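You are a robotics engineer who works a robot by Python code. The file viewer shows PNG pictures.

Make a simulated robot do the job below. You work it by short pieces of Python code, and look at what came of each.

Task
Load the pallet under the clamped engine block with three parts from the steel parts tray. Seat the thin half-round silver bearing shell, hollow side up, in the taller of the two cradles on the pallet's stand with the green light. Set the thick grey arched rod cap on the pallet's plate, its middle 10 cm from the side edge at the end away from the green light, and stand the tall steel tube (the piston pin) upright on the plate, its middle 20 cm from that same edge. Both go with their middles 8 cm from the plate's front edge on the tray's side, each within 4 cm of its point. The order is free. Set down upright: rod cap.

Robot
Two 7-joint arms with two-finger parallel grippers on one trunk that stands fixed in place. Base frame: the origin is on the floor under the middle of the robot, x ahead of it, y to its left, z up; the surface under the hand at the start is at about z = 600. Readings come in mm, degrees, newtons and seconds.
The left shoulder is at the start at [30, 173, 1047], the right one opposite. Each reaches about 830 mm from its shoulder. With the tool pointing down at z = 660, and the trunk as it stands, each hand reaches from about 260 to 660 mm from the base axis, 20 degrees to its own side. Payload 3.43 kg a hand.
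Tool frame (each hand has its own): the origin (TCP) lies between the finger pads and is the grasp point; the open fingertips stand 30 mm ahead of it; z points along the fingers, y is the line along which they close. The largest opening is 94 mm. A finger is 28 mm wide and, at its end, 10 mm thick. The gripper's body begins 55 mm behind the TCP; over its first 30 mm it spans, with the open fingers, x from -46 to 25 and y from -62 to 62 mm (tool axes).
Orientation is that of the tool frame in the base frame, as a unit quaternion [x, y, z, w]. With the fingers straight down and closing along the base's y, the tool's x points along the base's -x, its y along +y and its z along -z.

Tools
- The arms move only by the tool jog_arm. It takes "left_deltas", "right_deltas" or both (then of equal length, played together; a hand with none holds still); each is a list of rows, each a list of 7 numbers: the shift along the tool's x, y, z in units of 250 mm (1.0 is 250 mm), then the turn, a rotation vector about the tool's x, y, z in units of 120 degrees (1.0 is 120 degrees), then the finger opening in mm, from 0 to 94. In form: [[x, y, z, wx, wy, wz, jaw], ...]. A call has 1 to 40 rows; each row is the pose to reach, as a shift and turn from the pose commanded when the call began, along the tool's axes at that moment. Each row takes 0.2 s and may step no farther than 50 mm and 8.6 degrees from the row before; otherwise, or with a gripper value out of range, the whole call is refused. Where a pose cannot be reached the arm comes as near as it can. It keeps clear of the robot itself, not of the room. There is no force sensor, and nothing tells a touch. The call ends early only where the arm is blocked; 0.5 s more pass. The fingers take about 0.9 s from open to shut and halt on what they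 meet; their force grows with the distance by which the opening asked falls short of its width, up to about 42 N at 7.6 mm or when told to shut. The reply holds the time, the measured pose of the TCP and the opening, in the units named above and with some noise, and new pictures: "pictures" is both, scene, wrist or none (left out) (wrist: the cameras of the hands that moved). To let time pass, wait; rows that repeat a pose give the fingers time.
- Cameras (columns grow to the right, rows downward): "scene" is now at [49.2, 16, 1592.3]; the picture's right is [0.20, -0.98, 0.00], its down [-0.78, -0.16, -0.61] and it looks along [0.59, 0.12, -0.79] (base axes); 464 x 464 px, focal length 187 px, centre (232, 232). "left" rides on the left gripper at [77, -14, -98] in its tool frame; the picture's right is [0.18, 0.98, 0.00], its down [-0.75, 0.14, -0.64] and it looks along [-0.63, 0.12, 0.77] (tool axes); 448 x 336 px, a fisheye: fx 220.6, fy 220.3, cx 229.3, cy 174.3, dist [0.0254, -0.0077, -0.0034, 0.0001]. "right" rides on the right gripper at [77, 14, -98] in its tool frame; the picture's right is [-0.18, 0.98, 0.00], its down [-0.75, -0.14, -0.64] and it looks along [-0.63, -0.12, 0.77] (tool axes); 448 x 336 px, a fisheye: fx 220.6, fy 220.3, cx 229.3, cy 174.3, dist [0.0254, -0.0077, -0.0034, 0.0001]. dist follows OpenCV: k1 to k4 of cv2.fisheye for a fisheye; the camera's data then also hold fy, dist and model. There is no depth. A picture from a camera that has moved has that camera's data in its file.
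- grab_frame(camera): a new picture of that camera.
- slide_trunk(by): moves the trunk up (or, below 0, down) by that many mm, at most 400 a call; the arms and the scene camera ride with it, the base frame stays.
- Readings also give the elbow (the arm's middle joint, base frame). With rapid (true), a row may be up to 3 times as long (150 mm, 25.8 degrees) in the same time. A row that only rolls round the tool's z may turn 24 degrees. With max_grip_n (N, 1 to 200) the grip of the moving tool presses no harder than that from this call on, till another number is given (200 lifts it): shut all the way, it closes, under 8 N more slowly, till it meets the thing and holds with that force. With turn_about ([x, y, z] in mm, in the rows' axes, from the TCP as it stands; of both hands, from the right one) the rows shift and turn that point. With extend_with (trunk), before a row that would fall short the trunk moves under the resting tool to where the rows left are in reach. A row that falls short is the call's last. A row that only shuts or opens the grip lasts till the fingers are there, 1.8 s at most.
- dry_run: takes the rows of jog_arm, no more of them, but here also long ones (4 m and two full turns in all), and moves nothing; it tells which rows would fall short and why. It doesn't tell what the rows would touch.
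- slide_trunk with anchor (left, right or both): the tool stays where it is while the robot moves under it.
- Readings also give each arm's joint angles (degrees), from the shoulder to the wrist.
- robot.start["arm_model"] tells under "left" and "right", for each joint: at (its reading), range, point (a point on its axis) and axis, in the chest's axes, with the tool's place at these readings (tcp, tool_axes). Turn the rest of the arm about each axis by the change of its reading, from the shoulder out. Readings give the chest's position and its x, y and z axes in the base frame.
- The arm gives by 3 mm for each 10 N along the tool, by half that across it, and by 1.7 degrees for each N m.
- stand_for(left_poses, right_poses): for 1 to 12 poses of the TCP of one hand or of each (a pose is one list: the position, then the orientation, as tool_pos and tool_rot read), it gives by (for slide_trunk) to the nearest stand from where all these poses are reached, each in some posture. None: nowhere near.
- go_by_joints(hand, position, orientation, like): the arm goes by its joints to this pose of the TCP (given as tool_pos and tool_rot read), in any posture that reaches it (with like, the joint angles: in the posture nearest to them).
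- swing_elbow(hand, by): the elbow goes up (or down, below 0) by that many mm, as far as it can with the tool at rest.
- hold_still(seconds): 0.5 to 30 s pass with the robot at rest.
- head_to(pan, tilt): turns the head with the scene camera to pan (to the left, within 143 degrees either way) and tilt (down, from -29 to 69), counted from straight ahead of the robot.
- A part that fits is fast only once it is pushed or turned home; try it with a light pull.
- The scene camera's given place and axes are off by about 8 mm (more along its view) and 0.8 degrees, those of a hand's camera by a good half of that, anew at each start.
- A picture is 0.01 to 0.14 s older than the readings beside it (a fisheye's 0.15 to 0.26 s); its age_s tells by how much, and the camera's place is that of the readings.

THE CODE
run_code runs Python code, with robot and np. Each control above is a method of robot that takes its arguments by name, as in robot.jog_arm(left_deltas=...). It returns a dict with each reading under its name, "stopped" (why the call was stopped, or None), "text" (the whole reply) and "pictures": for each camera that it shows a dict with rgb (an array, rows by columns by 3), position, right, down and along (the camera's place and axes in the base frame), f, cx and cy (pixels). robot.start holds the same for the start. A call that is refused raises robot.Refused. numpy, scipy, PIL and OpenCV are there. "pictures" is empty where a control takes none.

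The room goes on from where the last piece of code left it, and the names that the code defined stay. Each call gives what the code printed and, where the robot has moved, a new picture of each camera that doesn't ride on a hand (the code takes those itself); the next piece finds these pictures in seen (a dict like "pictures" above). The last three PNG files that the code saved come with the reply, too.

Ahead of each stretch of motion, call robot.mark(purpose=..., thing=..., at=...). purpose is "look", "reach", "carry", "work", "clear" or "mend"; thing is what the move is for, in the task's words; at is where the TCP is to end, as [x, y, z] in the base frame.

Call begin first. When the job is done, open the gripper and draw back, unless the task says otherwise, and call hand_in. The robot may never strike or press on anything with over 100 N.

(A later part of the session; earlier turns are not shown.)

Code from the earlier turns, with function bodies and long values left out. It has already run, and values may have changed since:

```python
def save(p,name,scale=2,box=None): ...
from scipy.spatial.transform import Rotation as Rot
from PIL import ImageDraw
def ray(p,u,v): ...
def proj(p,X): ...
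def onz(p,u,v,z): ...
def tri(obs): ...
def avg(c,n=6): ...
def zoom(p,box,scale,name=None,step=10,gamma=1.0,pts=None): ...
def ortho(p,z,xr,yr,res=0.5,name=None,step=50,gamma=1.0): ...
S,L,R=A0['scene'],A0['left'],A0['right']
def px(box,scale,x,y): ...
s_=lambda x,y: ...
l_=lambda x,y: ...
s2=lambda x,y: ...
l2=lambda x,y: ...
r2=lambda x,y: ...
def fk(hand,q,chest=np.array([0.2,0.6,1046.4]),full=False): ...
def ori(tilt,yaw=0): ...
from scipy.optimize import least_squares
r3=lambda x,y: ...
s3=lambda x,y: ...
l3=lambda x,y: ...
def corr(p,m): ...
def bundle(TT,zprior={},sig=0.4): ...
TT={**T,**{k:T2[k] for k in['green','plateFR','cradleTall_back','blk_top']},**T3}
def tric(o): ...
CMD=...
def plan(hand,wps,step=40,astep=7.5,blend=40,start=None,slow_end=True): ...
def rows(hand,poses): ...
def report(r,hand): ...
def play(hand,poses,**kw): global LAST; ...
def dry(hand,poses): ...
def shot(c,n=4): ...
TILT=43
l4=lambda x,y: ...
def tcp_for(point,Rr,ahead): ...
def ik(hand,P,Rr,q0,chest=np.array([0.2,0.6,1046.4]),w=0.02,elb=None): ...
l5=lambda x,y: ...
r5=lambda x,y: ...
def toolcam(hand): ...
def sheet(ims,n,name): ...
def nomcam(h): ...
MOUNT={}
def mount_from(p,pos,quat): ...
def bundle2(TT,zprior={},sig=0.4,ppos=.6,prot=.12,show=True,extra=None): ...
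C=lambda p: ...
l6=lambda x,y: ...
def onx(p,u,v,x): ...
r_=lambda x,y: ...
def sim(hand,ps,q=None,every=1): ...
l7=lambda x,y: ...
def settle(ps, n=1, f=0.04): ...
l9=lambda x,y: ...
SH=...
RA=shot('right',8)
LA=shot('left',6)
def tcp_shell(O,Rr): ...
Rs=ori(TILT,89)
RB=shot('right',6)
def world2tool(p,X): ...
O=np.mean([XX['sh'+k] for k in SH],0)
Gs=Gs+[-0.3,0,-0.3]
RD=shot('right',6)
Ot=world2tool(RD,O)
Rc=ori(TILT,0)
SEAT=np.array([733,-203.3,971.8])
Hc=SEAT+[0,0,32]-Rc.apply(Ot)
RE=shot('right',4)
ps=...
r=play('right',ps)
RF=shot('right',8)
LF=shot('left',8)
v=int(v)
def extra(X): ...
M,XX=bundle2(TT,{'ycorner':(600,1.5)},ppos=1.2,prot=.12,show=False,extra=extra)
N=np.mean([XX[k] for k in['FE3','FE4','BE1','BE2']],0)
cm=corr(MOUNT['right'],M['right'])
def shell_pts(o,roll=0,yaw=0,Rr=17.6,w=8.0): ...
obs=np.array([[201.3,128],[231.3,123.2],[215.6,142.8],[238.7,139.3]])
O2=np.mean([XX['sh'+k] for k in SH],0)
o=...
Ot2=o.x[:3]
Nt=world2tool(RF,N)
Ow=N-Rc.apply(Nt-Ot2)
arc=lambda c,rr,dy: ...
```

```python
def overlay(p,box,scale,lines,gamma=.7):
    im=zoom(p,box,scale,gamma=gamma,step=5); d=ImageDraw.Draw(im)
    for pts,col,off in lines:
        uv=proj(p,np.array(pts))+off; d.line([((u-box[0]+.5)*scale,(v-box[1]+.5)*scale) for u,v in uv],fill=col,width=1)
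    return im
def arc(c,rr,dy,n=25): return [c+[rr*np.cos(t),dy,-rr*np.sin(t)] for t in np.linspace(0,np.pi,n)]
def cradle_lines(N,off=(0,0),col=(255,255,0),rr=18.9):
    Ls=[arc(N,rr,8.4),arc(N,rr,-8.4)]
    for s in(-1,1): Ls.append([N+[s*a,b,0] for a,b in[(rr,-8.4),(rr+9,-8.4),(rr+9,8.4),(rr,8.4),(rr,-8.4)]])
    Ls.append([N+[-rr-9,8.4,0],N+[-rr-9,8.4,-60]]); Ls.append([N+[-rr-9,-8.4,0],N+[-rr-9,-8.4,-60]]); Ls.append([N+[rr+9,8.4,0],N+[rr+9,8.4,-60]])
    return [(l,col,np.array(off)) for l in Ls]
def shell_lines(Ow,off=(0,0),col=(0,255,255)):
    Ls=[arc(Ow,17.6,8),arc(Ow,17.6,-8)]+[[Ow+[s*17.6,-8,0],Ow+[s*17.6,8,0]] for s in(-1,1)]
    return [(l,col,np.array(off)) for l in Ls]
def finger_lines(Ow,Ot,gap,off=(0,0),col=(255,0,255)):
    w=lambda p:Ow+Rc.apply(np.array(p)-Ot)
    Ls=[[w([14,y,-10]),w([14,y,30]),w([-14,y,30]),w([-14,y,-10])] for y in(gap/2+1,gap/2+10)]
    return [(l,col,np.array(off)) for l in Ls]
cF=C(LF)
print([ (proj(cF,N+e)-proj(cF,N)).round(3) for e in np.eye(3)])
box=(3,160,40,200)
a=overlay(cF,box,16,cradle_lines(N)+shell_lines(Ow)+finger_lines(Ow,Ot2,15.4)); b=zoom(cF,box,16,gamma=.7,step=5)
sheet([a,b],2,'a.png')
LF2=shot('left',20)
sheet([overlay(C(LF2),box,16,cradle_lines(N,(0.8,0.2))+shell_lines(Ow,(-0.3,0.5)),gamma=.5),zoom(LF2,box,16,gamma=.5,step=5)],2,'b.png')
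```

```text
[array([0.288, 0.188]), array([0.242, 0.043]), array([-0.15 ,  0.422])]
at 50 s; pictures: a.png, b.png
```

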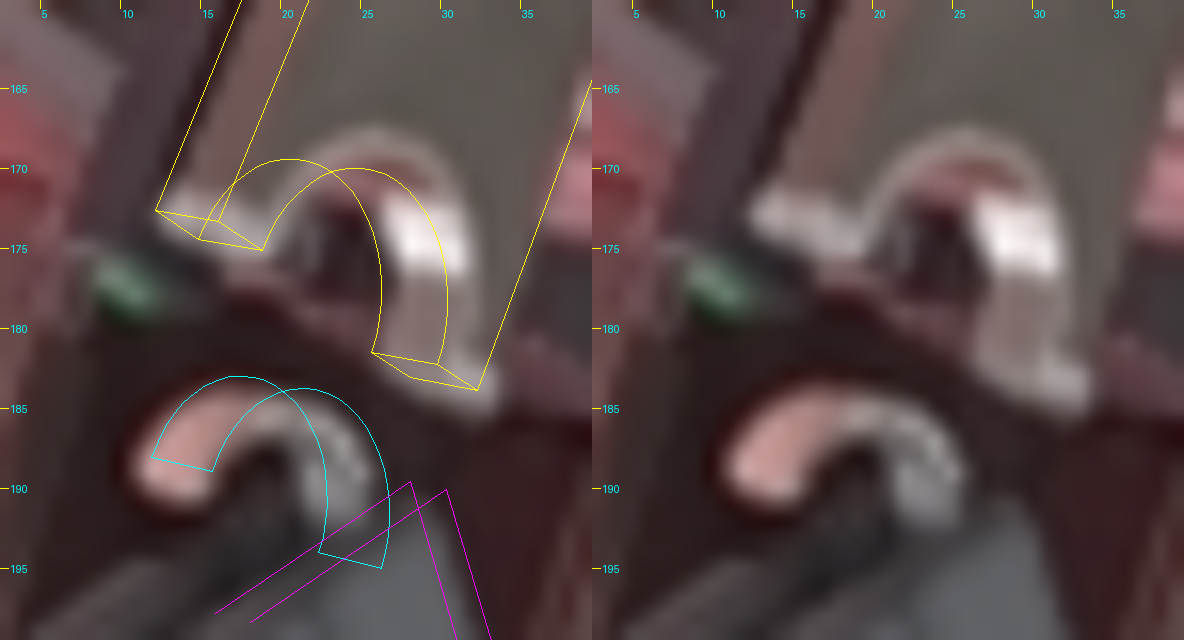

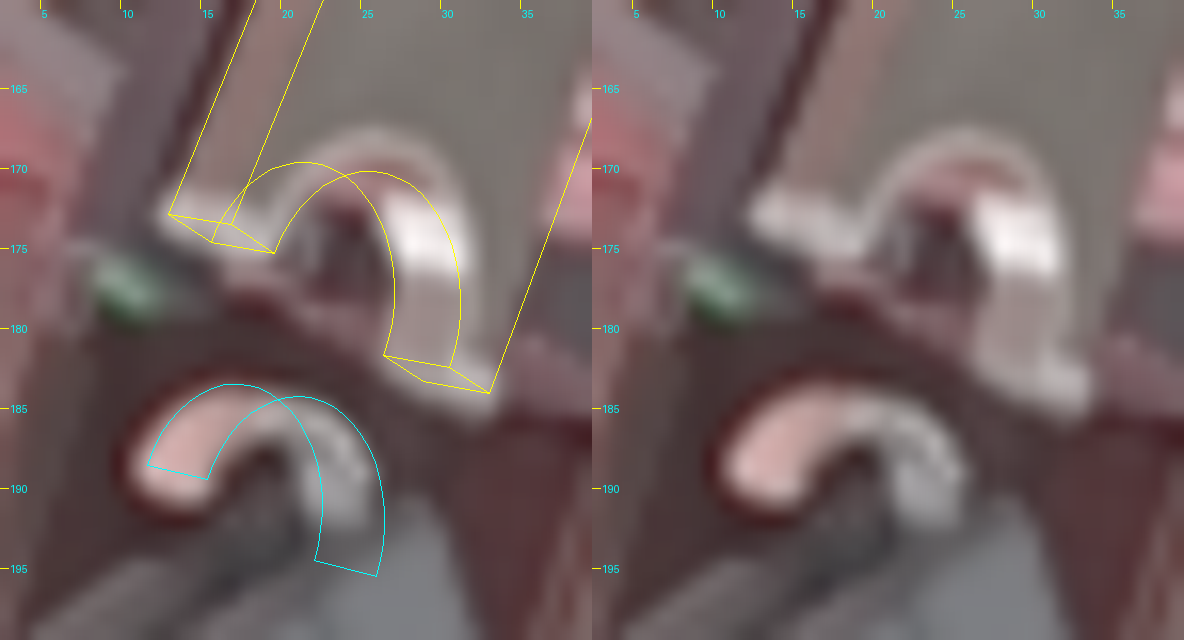

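```python
Rc2=ori(TILT,-1)
P1=CMD['right'][0]+Rc.apply(Ot2)+[-0.6,-0.8,-19.5]-Rc2.apply(Ot2); print(P1)
robot.mark(purpose='carry',thing='bearing shell',at=P1.tolist())
r=play('right',settle(plan('right',[(P1+[0,0,8],Rc2,0),(P1,Rc2,0)],step=8,blend=4),2))
RG=shot('right',8); LG=shot('left',12)
print(mount_from(RG,r['right_tool_pos'],r['right_tool_rot'])['position'])
zoom(C(RG),(165,65,275,165),10,'a.png',gamma=.85,step=5,pts=[XX[k] for k in['FE1','FE2','FE3','FE4','BE1','BE2','green']])
Ow2=Ow+[-2.3-0.6,-0.8,1.4-19.5]
sheet([overlay(C(LG),box,16,cradle_lines(N,(0.7,0.2))+shell_lines(Ow2,(0.7,0.2))+finger_lines(Ow2,Ot2,15.4,(0.7,0.2)),gamma=.6),zoom(LG,box,16,gamma=.6,step=5)],2,'b.png')
```

```text
[ 739.00629494 -203.78175309 1003.34617842]
right t 51.2 stopped None pos [ 738.9 -204.4 1002.4] err [-0.1 -0.6 -0.9] rot err [-0.3   0.08 -0.1 ] gap 15.4 
  q [-1.6, 51.9, -1.2, 56.7, -30.9, 30.5, 15.1] elbow [303.2, -224.6, 1211.6] chest [0.8, 0.5, 1046.9]
[ 76.109423    14.63089446 -98.34364574]
at 51 s; pictures: scene, a.png, b.png
```

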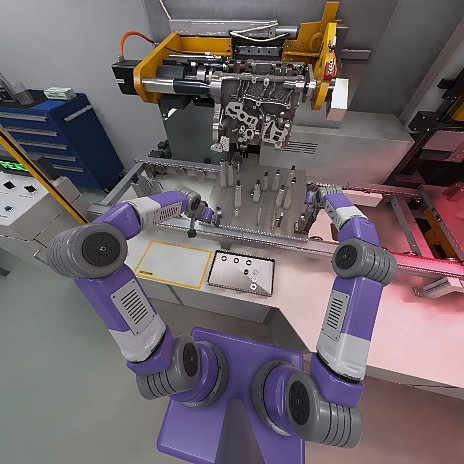

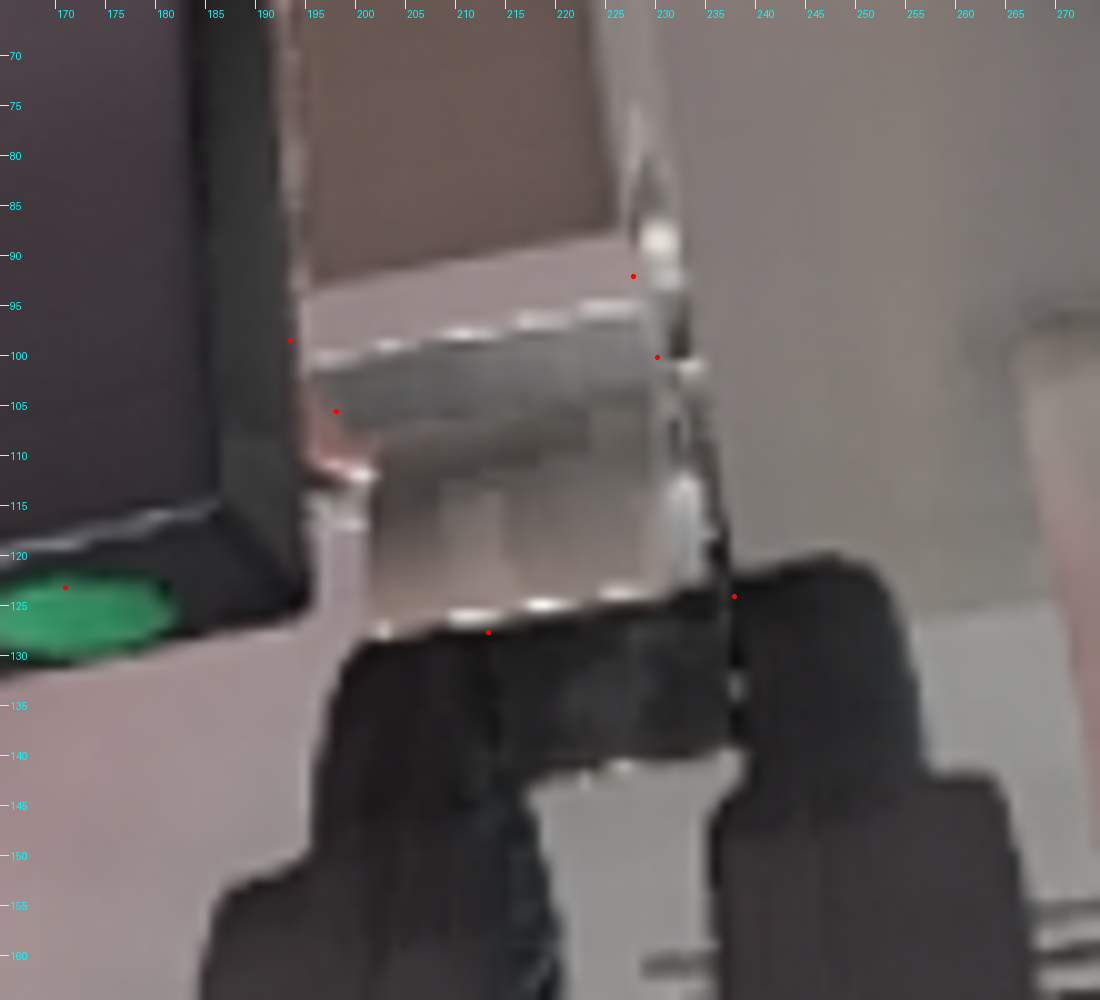

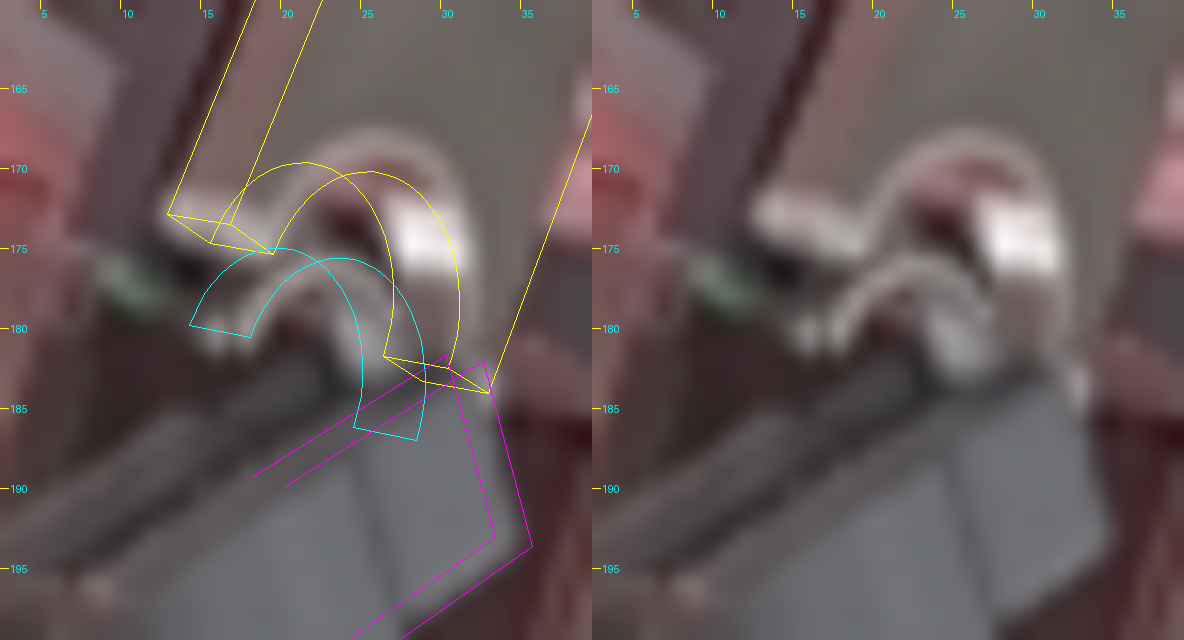

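```python
obsG={'FE1':(194.7,101.2),'FE2':(228.6,94.8),'FE3':(199,107.8),'FE4':(230.7,102.8),'green':(171.6,125.8)}
for sc in(1.0,1.025):
    def f(x): return np.concatenate([proj(cm,Ot2+Rc2.inv().apply(x+(XX[k]-N)*sc))-obsG[k] for k in obsG])
    o=least_squares(f,[0,0,-11.]); print(sc,'notch - shell',o.x.round(2),o.fun.round(1))
```

```text
1.0 notch - shell [-1.39  0.82 -9.89] [-0.4  0.1 -0.1 -0.1 -0.1  0.3  0.2 -0.2  0.3 -0. ]
1.025 notch - shell [  1.67   0.42 -11.12] [-0.4  0.1 -0.1 -0.1 -0.1  0.3  0.2 -0.2  0.3 -0. ]
at 51 s; pictures: none, as the robot has not moved
```

```python
P2=P1+[1.0,0.5,-1.2]
robot.mark(purpose='carry',thing='bearing shell',at=P2.tolist())
r=play('right',[[P2,Rc2,0],[P2,Rc2,0],[P2,Rc2,22]])
RH=shot('right',8); LH=shot('left',12)
zoom(C(RH),(165,65,275,165),10,'a.png',gamma=.85,step=5)
sheet([overlay(C(LH),box,16,cradle_lines(N,(0.7,0.2))+shell_lines(N,(0.7,0.2)),gamma=.6),zoom(LH,box,16,gamma=.6,step=5)],2,'b.png')
```

```text
right t 52.1 stopped None pos [ 738.6 -204.5 1001.6] err [-1.4 -1.2 -0.5] rot err [-0.2   0.08 -0.06] gap 21.8 
  q [-1.5, 52.0, -1.2, 56.9, -31.0, 30.3, 15.2] elbow [304.5, -224.2, 1210.8] chest [0.9, 0.5, 1046.9]
at 52 s; pictures: scene, a.png, b.png
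```

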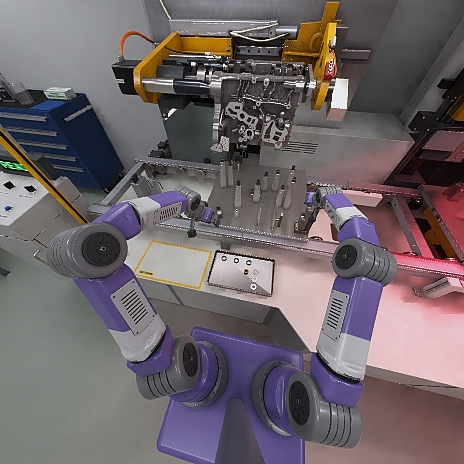

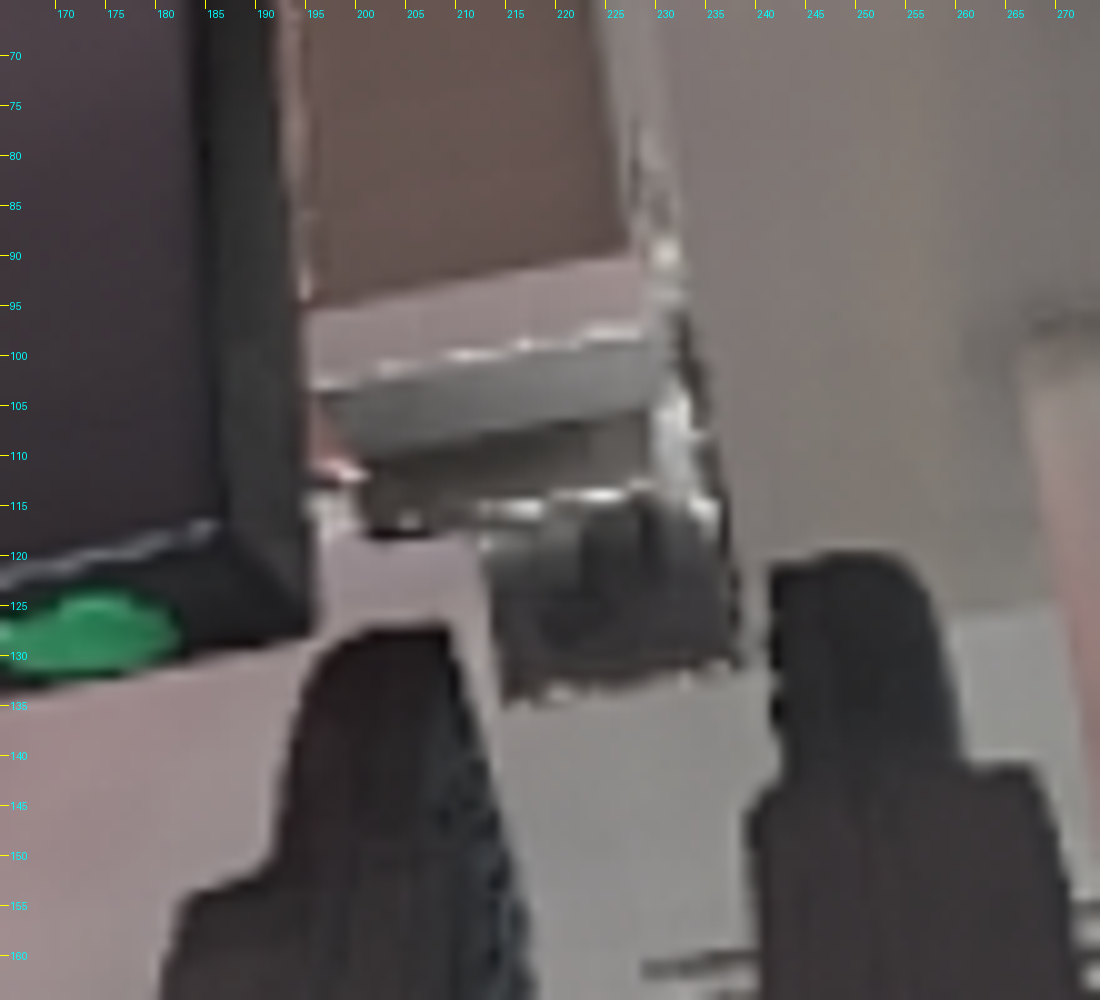

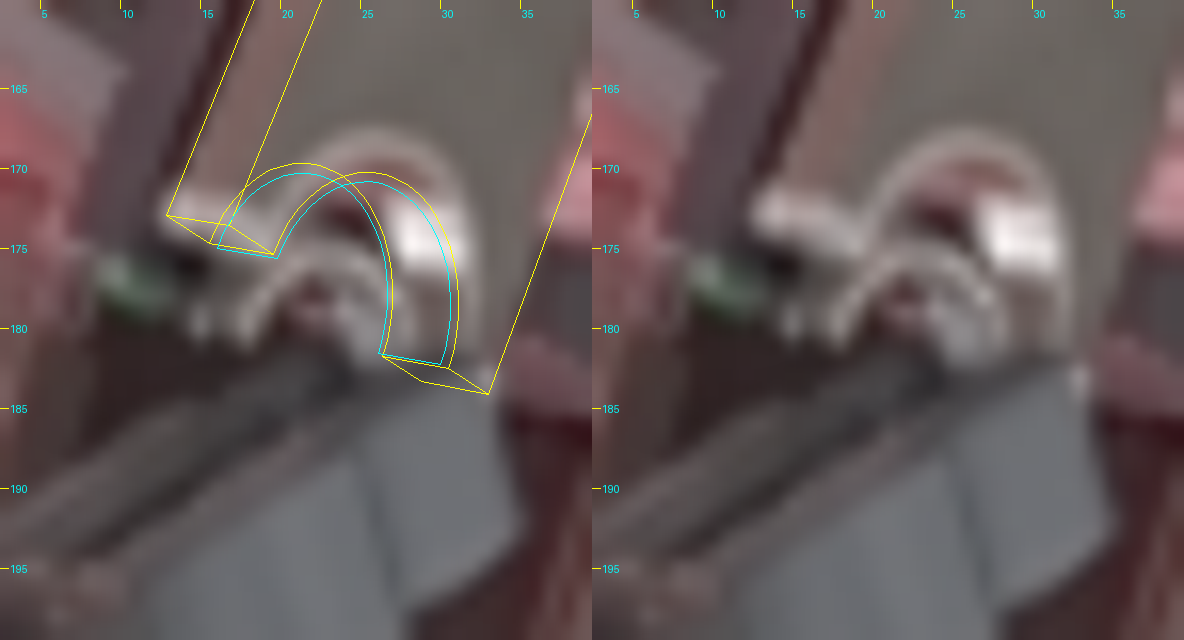

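```python
r=robot.hold_still(seconds=0.5); report(r,'right')
RI=shot('right',8); LI=shot('left',12)
zoom(C(RI),(165,65,275,165),10,'a.png',gamma=.85,step=5)
sheet([overlay(C(LI),box,16,cradle_lines(N,(0.7,0.2))+shell_lines(N,(0.7,0.2)),gamma=.6),zoom(LI,box,16,gamma=.6,step=5)],2,'b.png')
```

```text
right t 52.6 stopped None pos [ 738.6 -204.5 1001.7] err [-1.4 -1.2 -0.4] rot err [-0.24  0.08  0.04] gap 21.8 
  q [-1.5, 52.0, -1.2, 56.9, -31.0, 30.3, 15.2] elbow [304.5, -224.2, 1210.8] chest [0.8, 0.5, 1046.9]
at 53 s; pictures: scene, a.png, b.png
```

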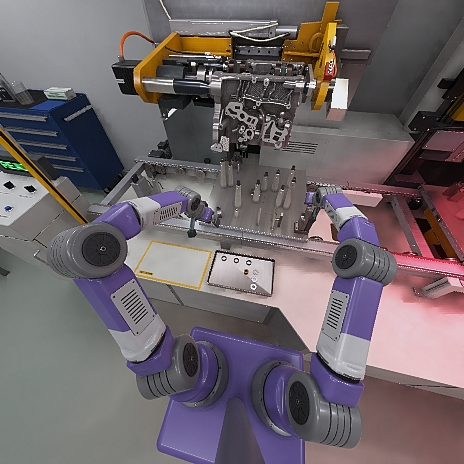

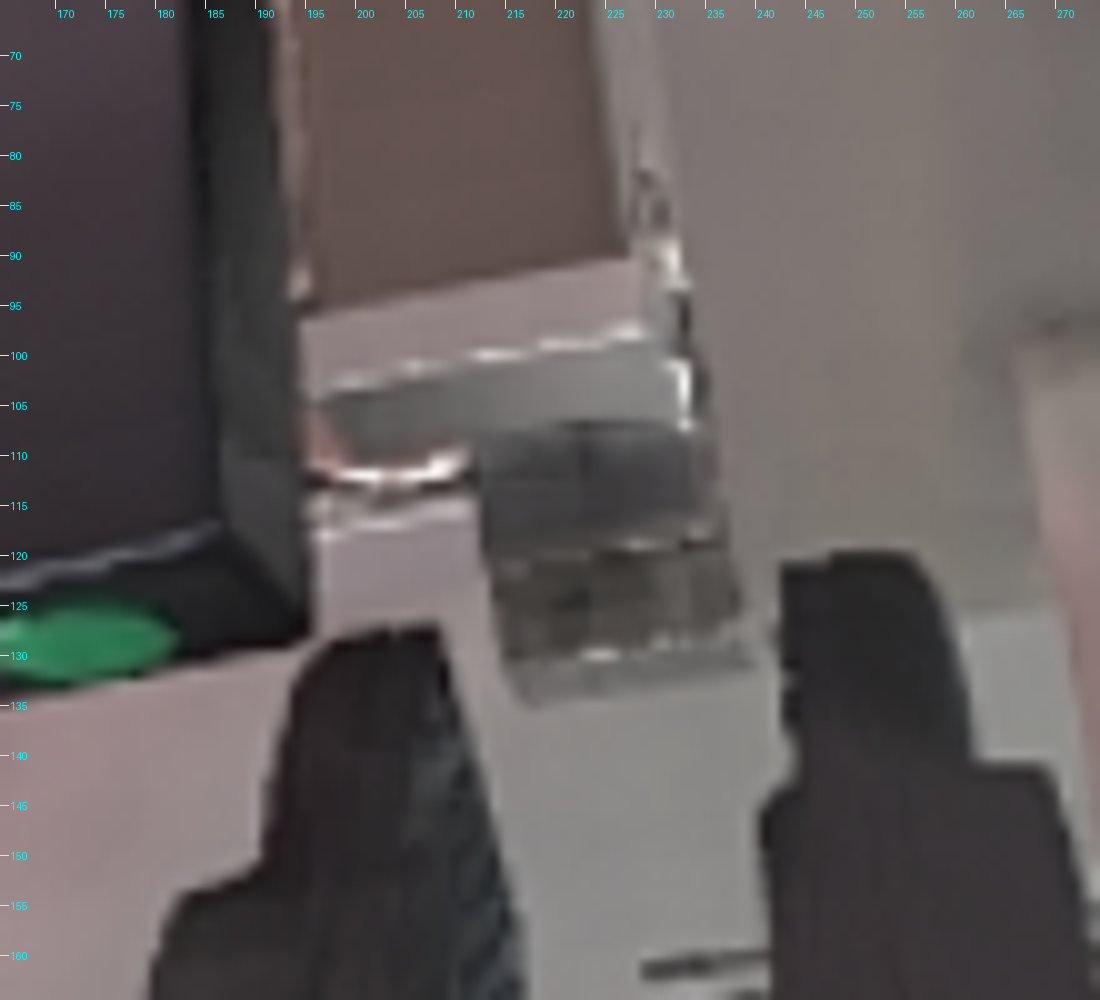

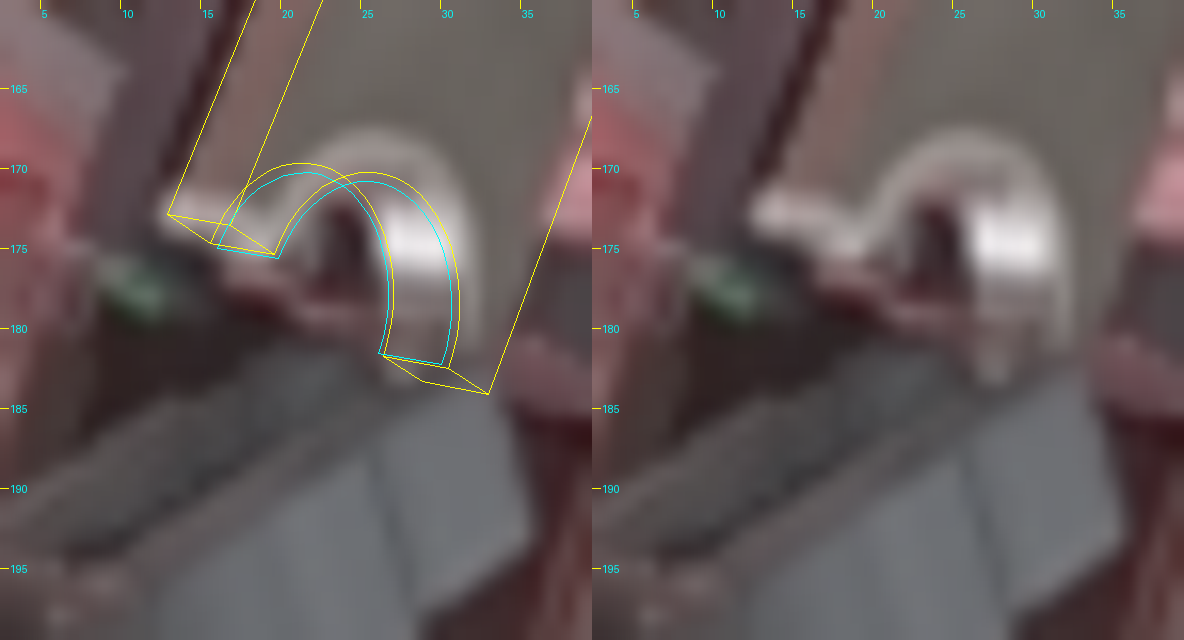

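```python
END=np.array([640,-195,1090.])
robot.mark(purpose='clear',thing='bearing shell',at=END.tolist())
r=play('right',settle(plan('right',[(P2+[-18,0,38],Rc2,30),(END,ori(28),94)],step=30,blend=25),2))
RJ=shot('right',10); LJ=shot('left',10); SJ=shot('scene')
u,v=proj(C(RJ),N); u=int(u); v=int(v)
u0,v0=proj(C(RA),N); u0=int(u0); v0=int(v0)
sheet([zoom(RA,(u0-25,v0-30,u0+25,v0+30),11,gamma=.85,step=5),zoom(RJ,(u-25,v-30,u+25,v+30),11,gamma=.85,step=5)],2,'a.png')
sheet([zoom(LA,box,14,gamma=.6,step=5),zoom(LJ,box,14,gamma=.6,step=5)],2,'b.png')
o1=ortho(C(LJ),798.7,(640,880),(60,400),0.55,step=20); o2=zoom(SJ,(200,240,285,305),6.5); o3=zoom(S,(200,240,285,305),6.5); o4=zoom(LJ,(165,95,275,165),5.5)
sheet([o1,o4,o3,o2],2,'c.png')
cJ=C(LJ)
```

```text
right t 54.8 stopped None pos [ 640.8 -195.4 1090. ] err [ 0.8 -0.4  0. ] rot err [-0.03  0.23  0.11] gap 93.7 
  q [-5.6, 36.0, 1.1, 64.9, -26.4, 54.7, 12.0] elbow [247.9, -234.8, 1282.1] chest [0.7, 0.5, 1046.9]
at 55 s; pictures: scene, a.png, b.png, c.png
```

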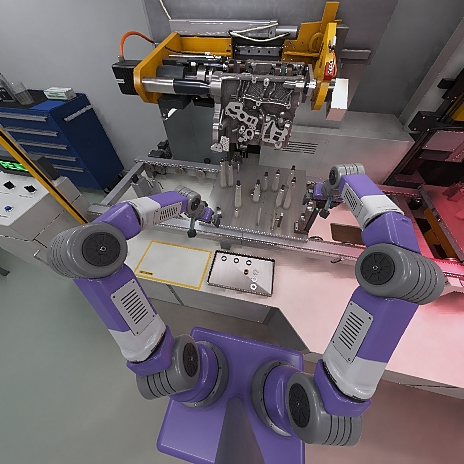

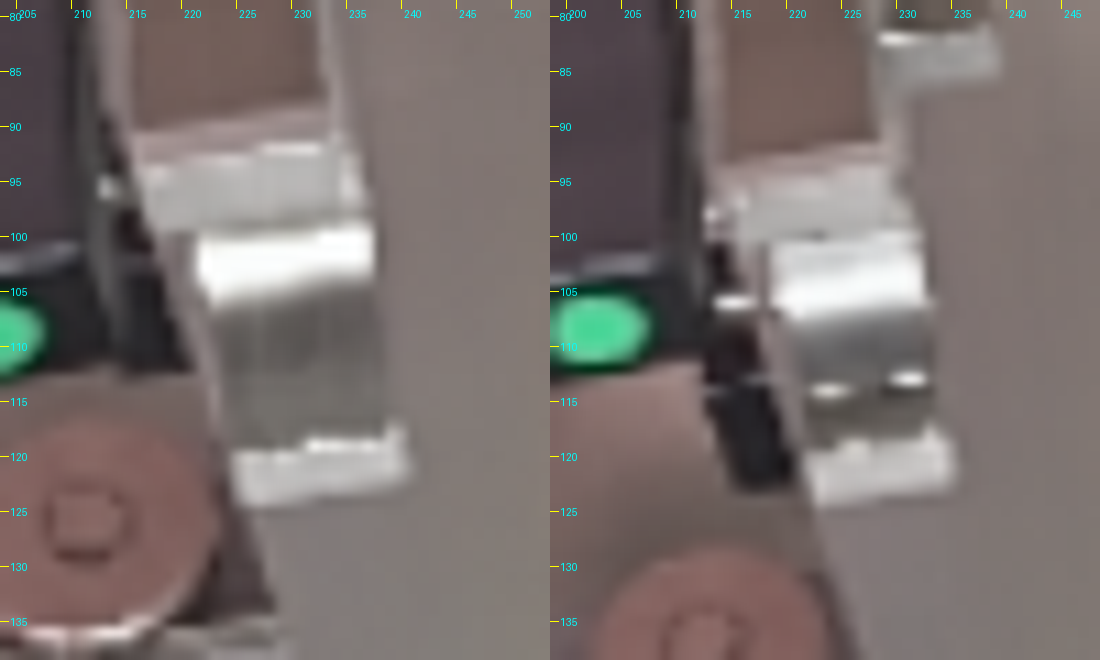

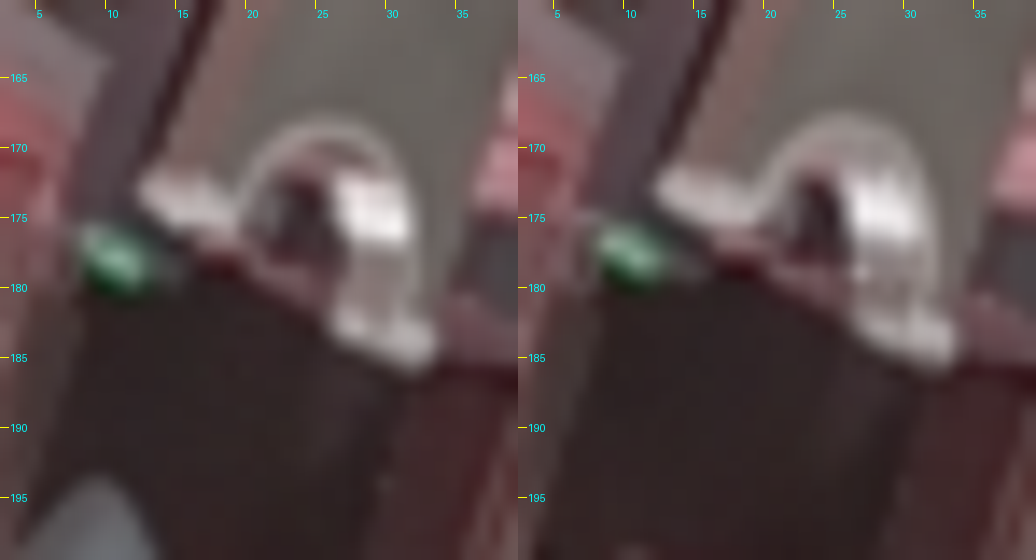

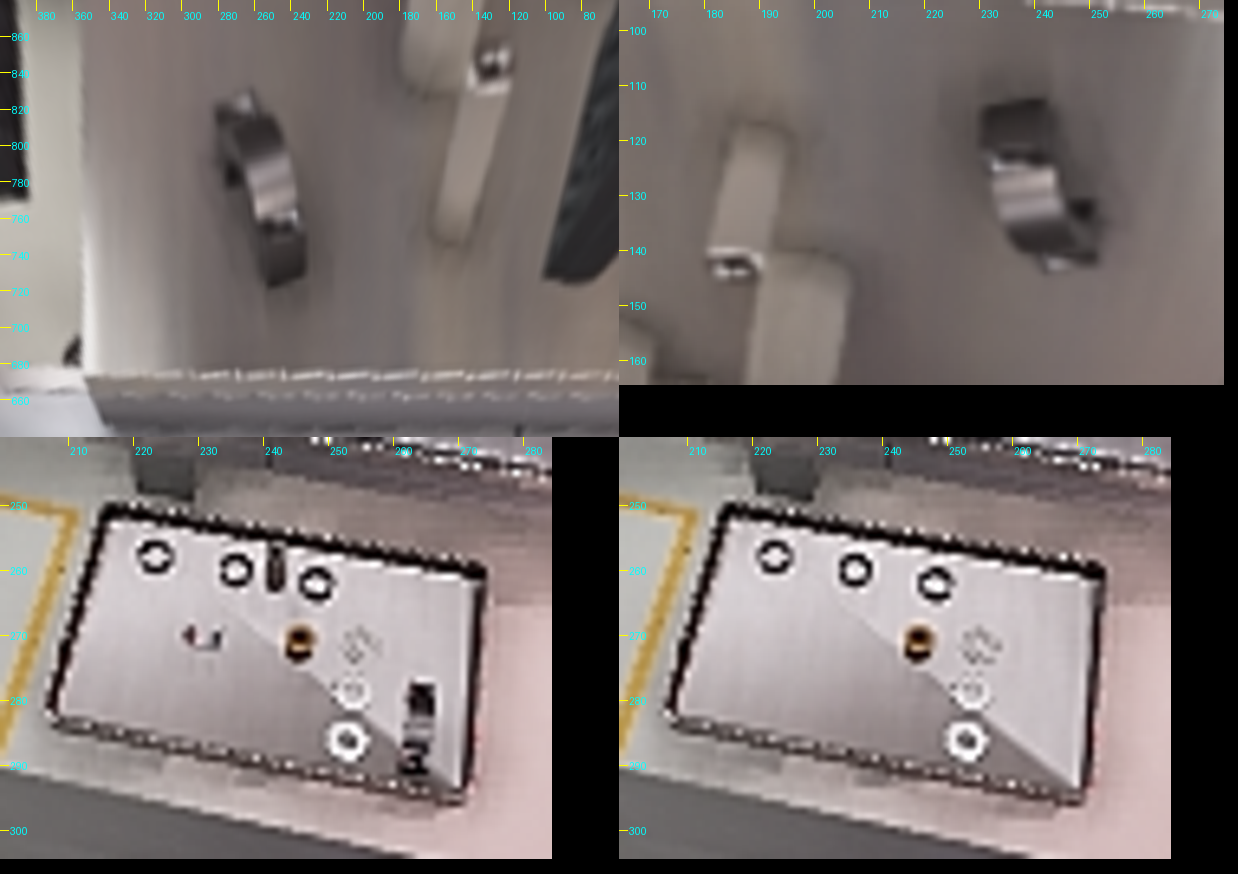

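Request:
hand_in()

```text
Handed in.
```

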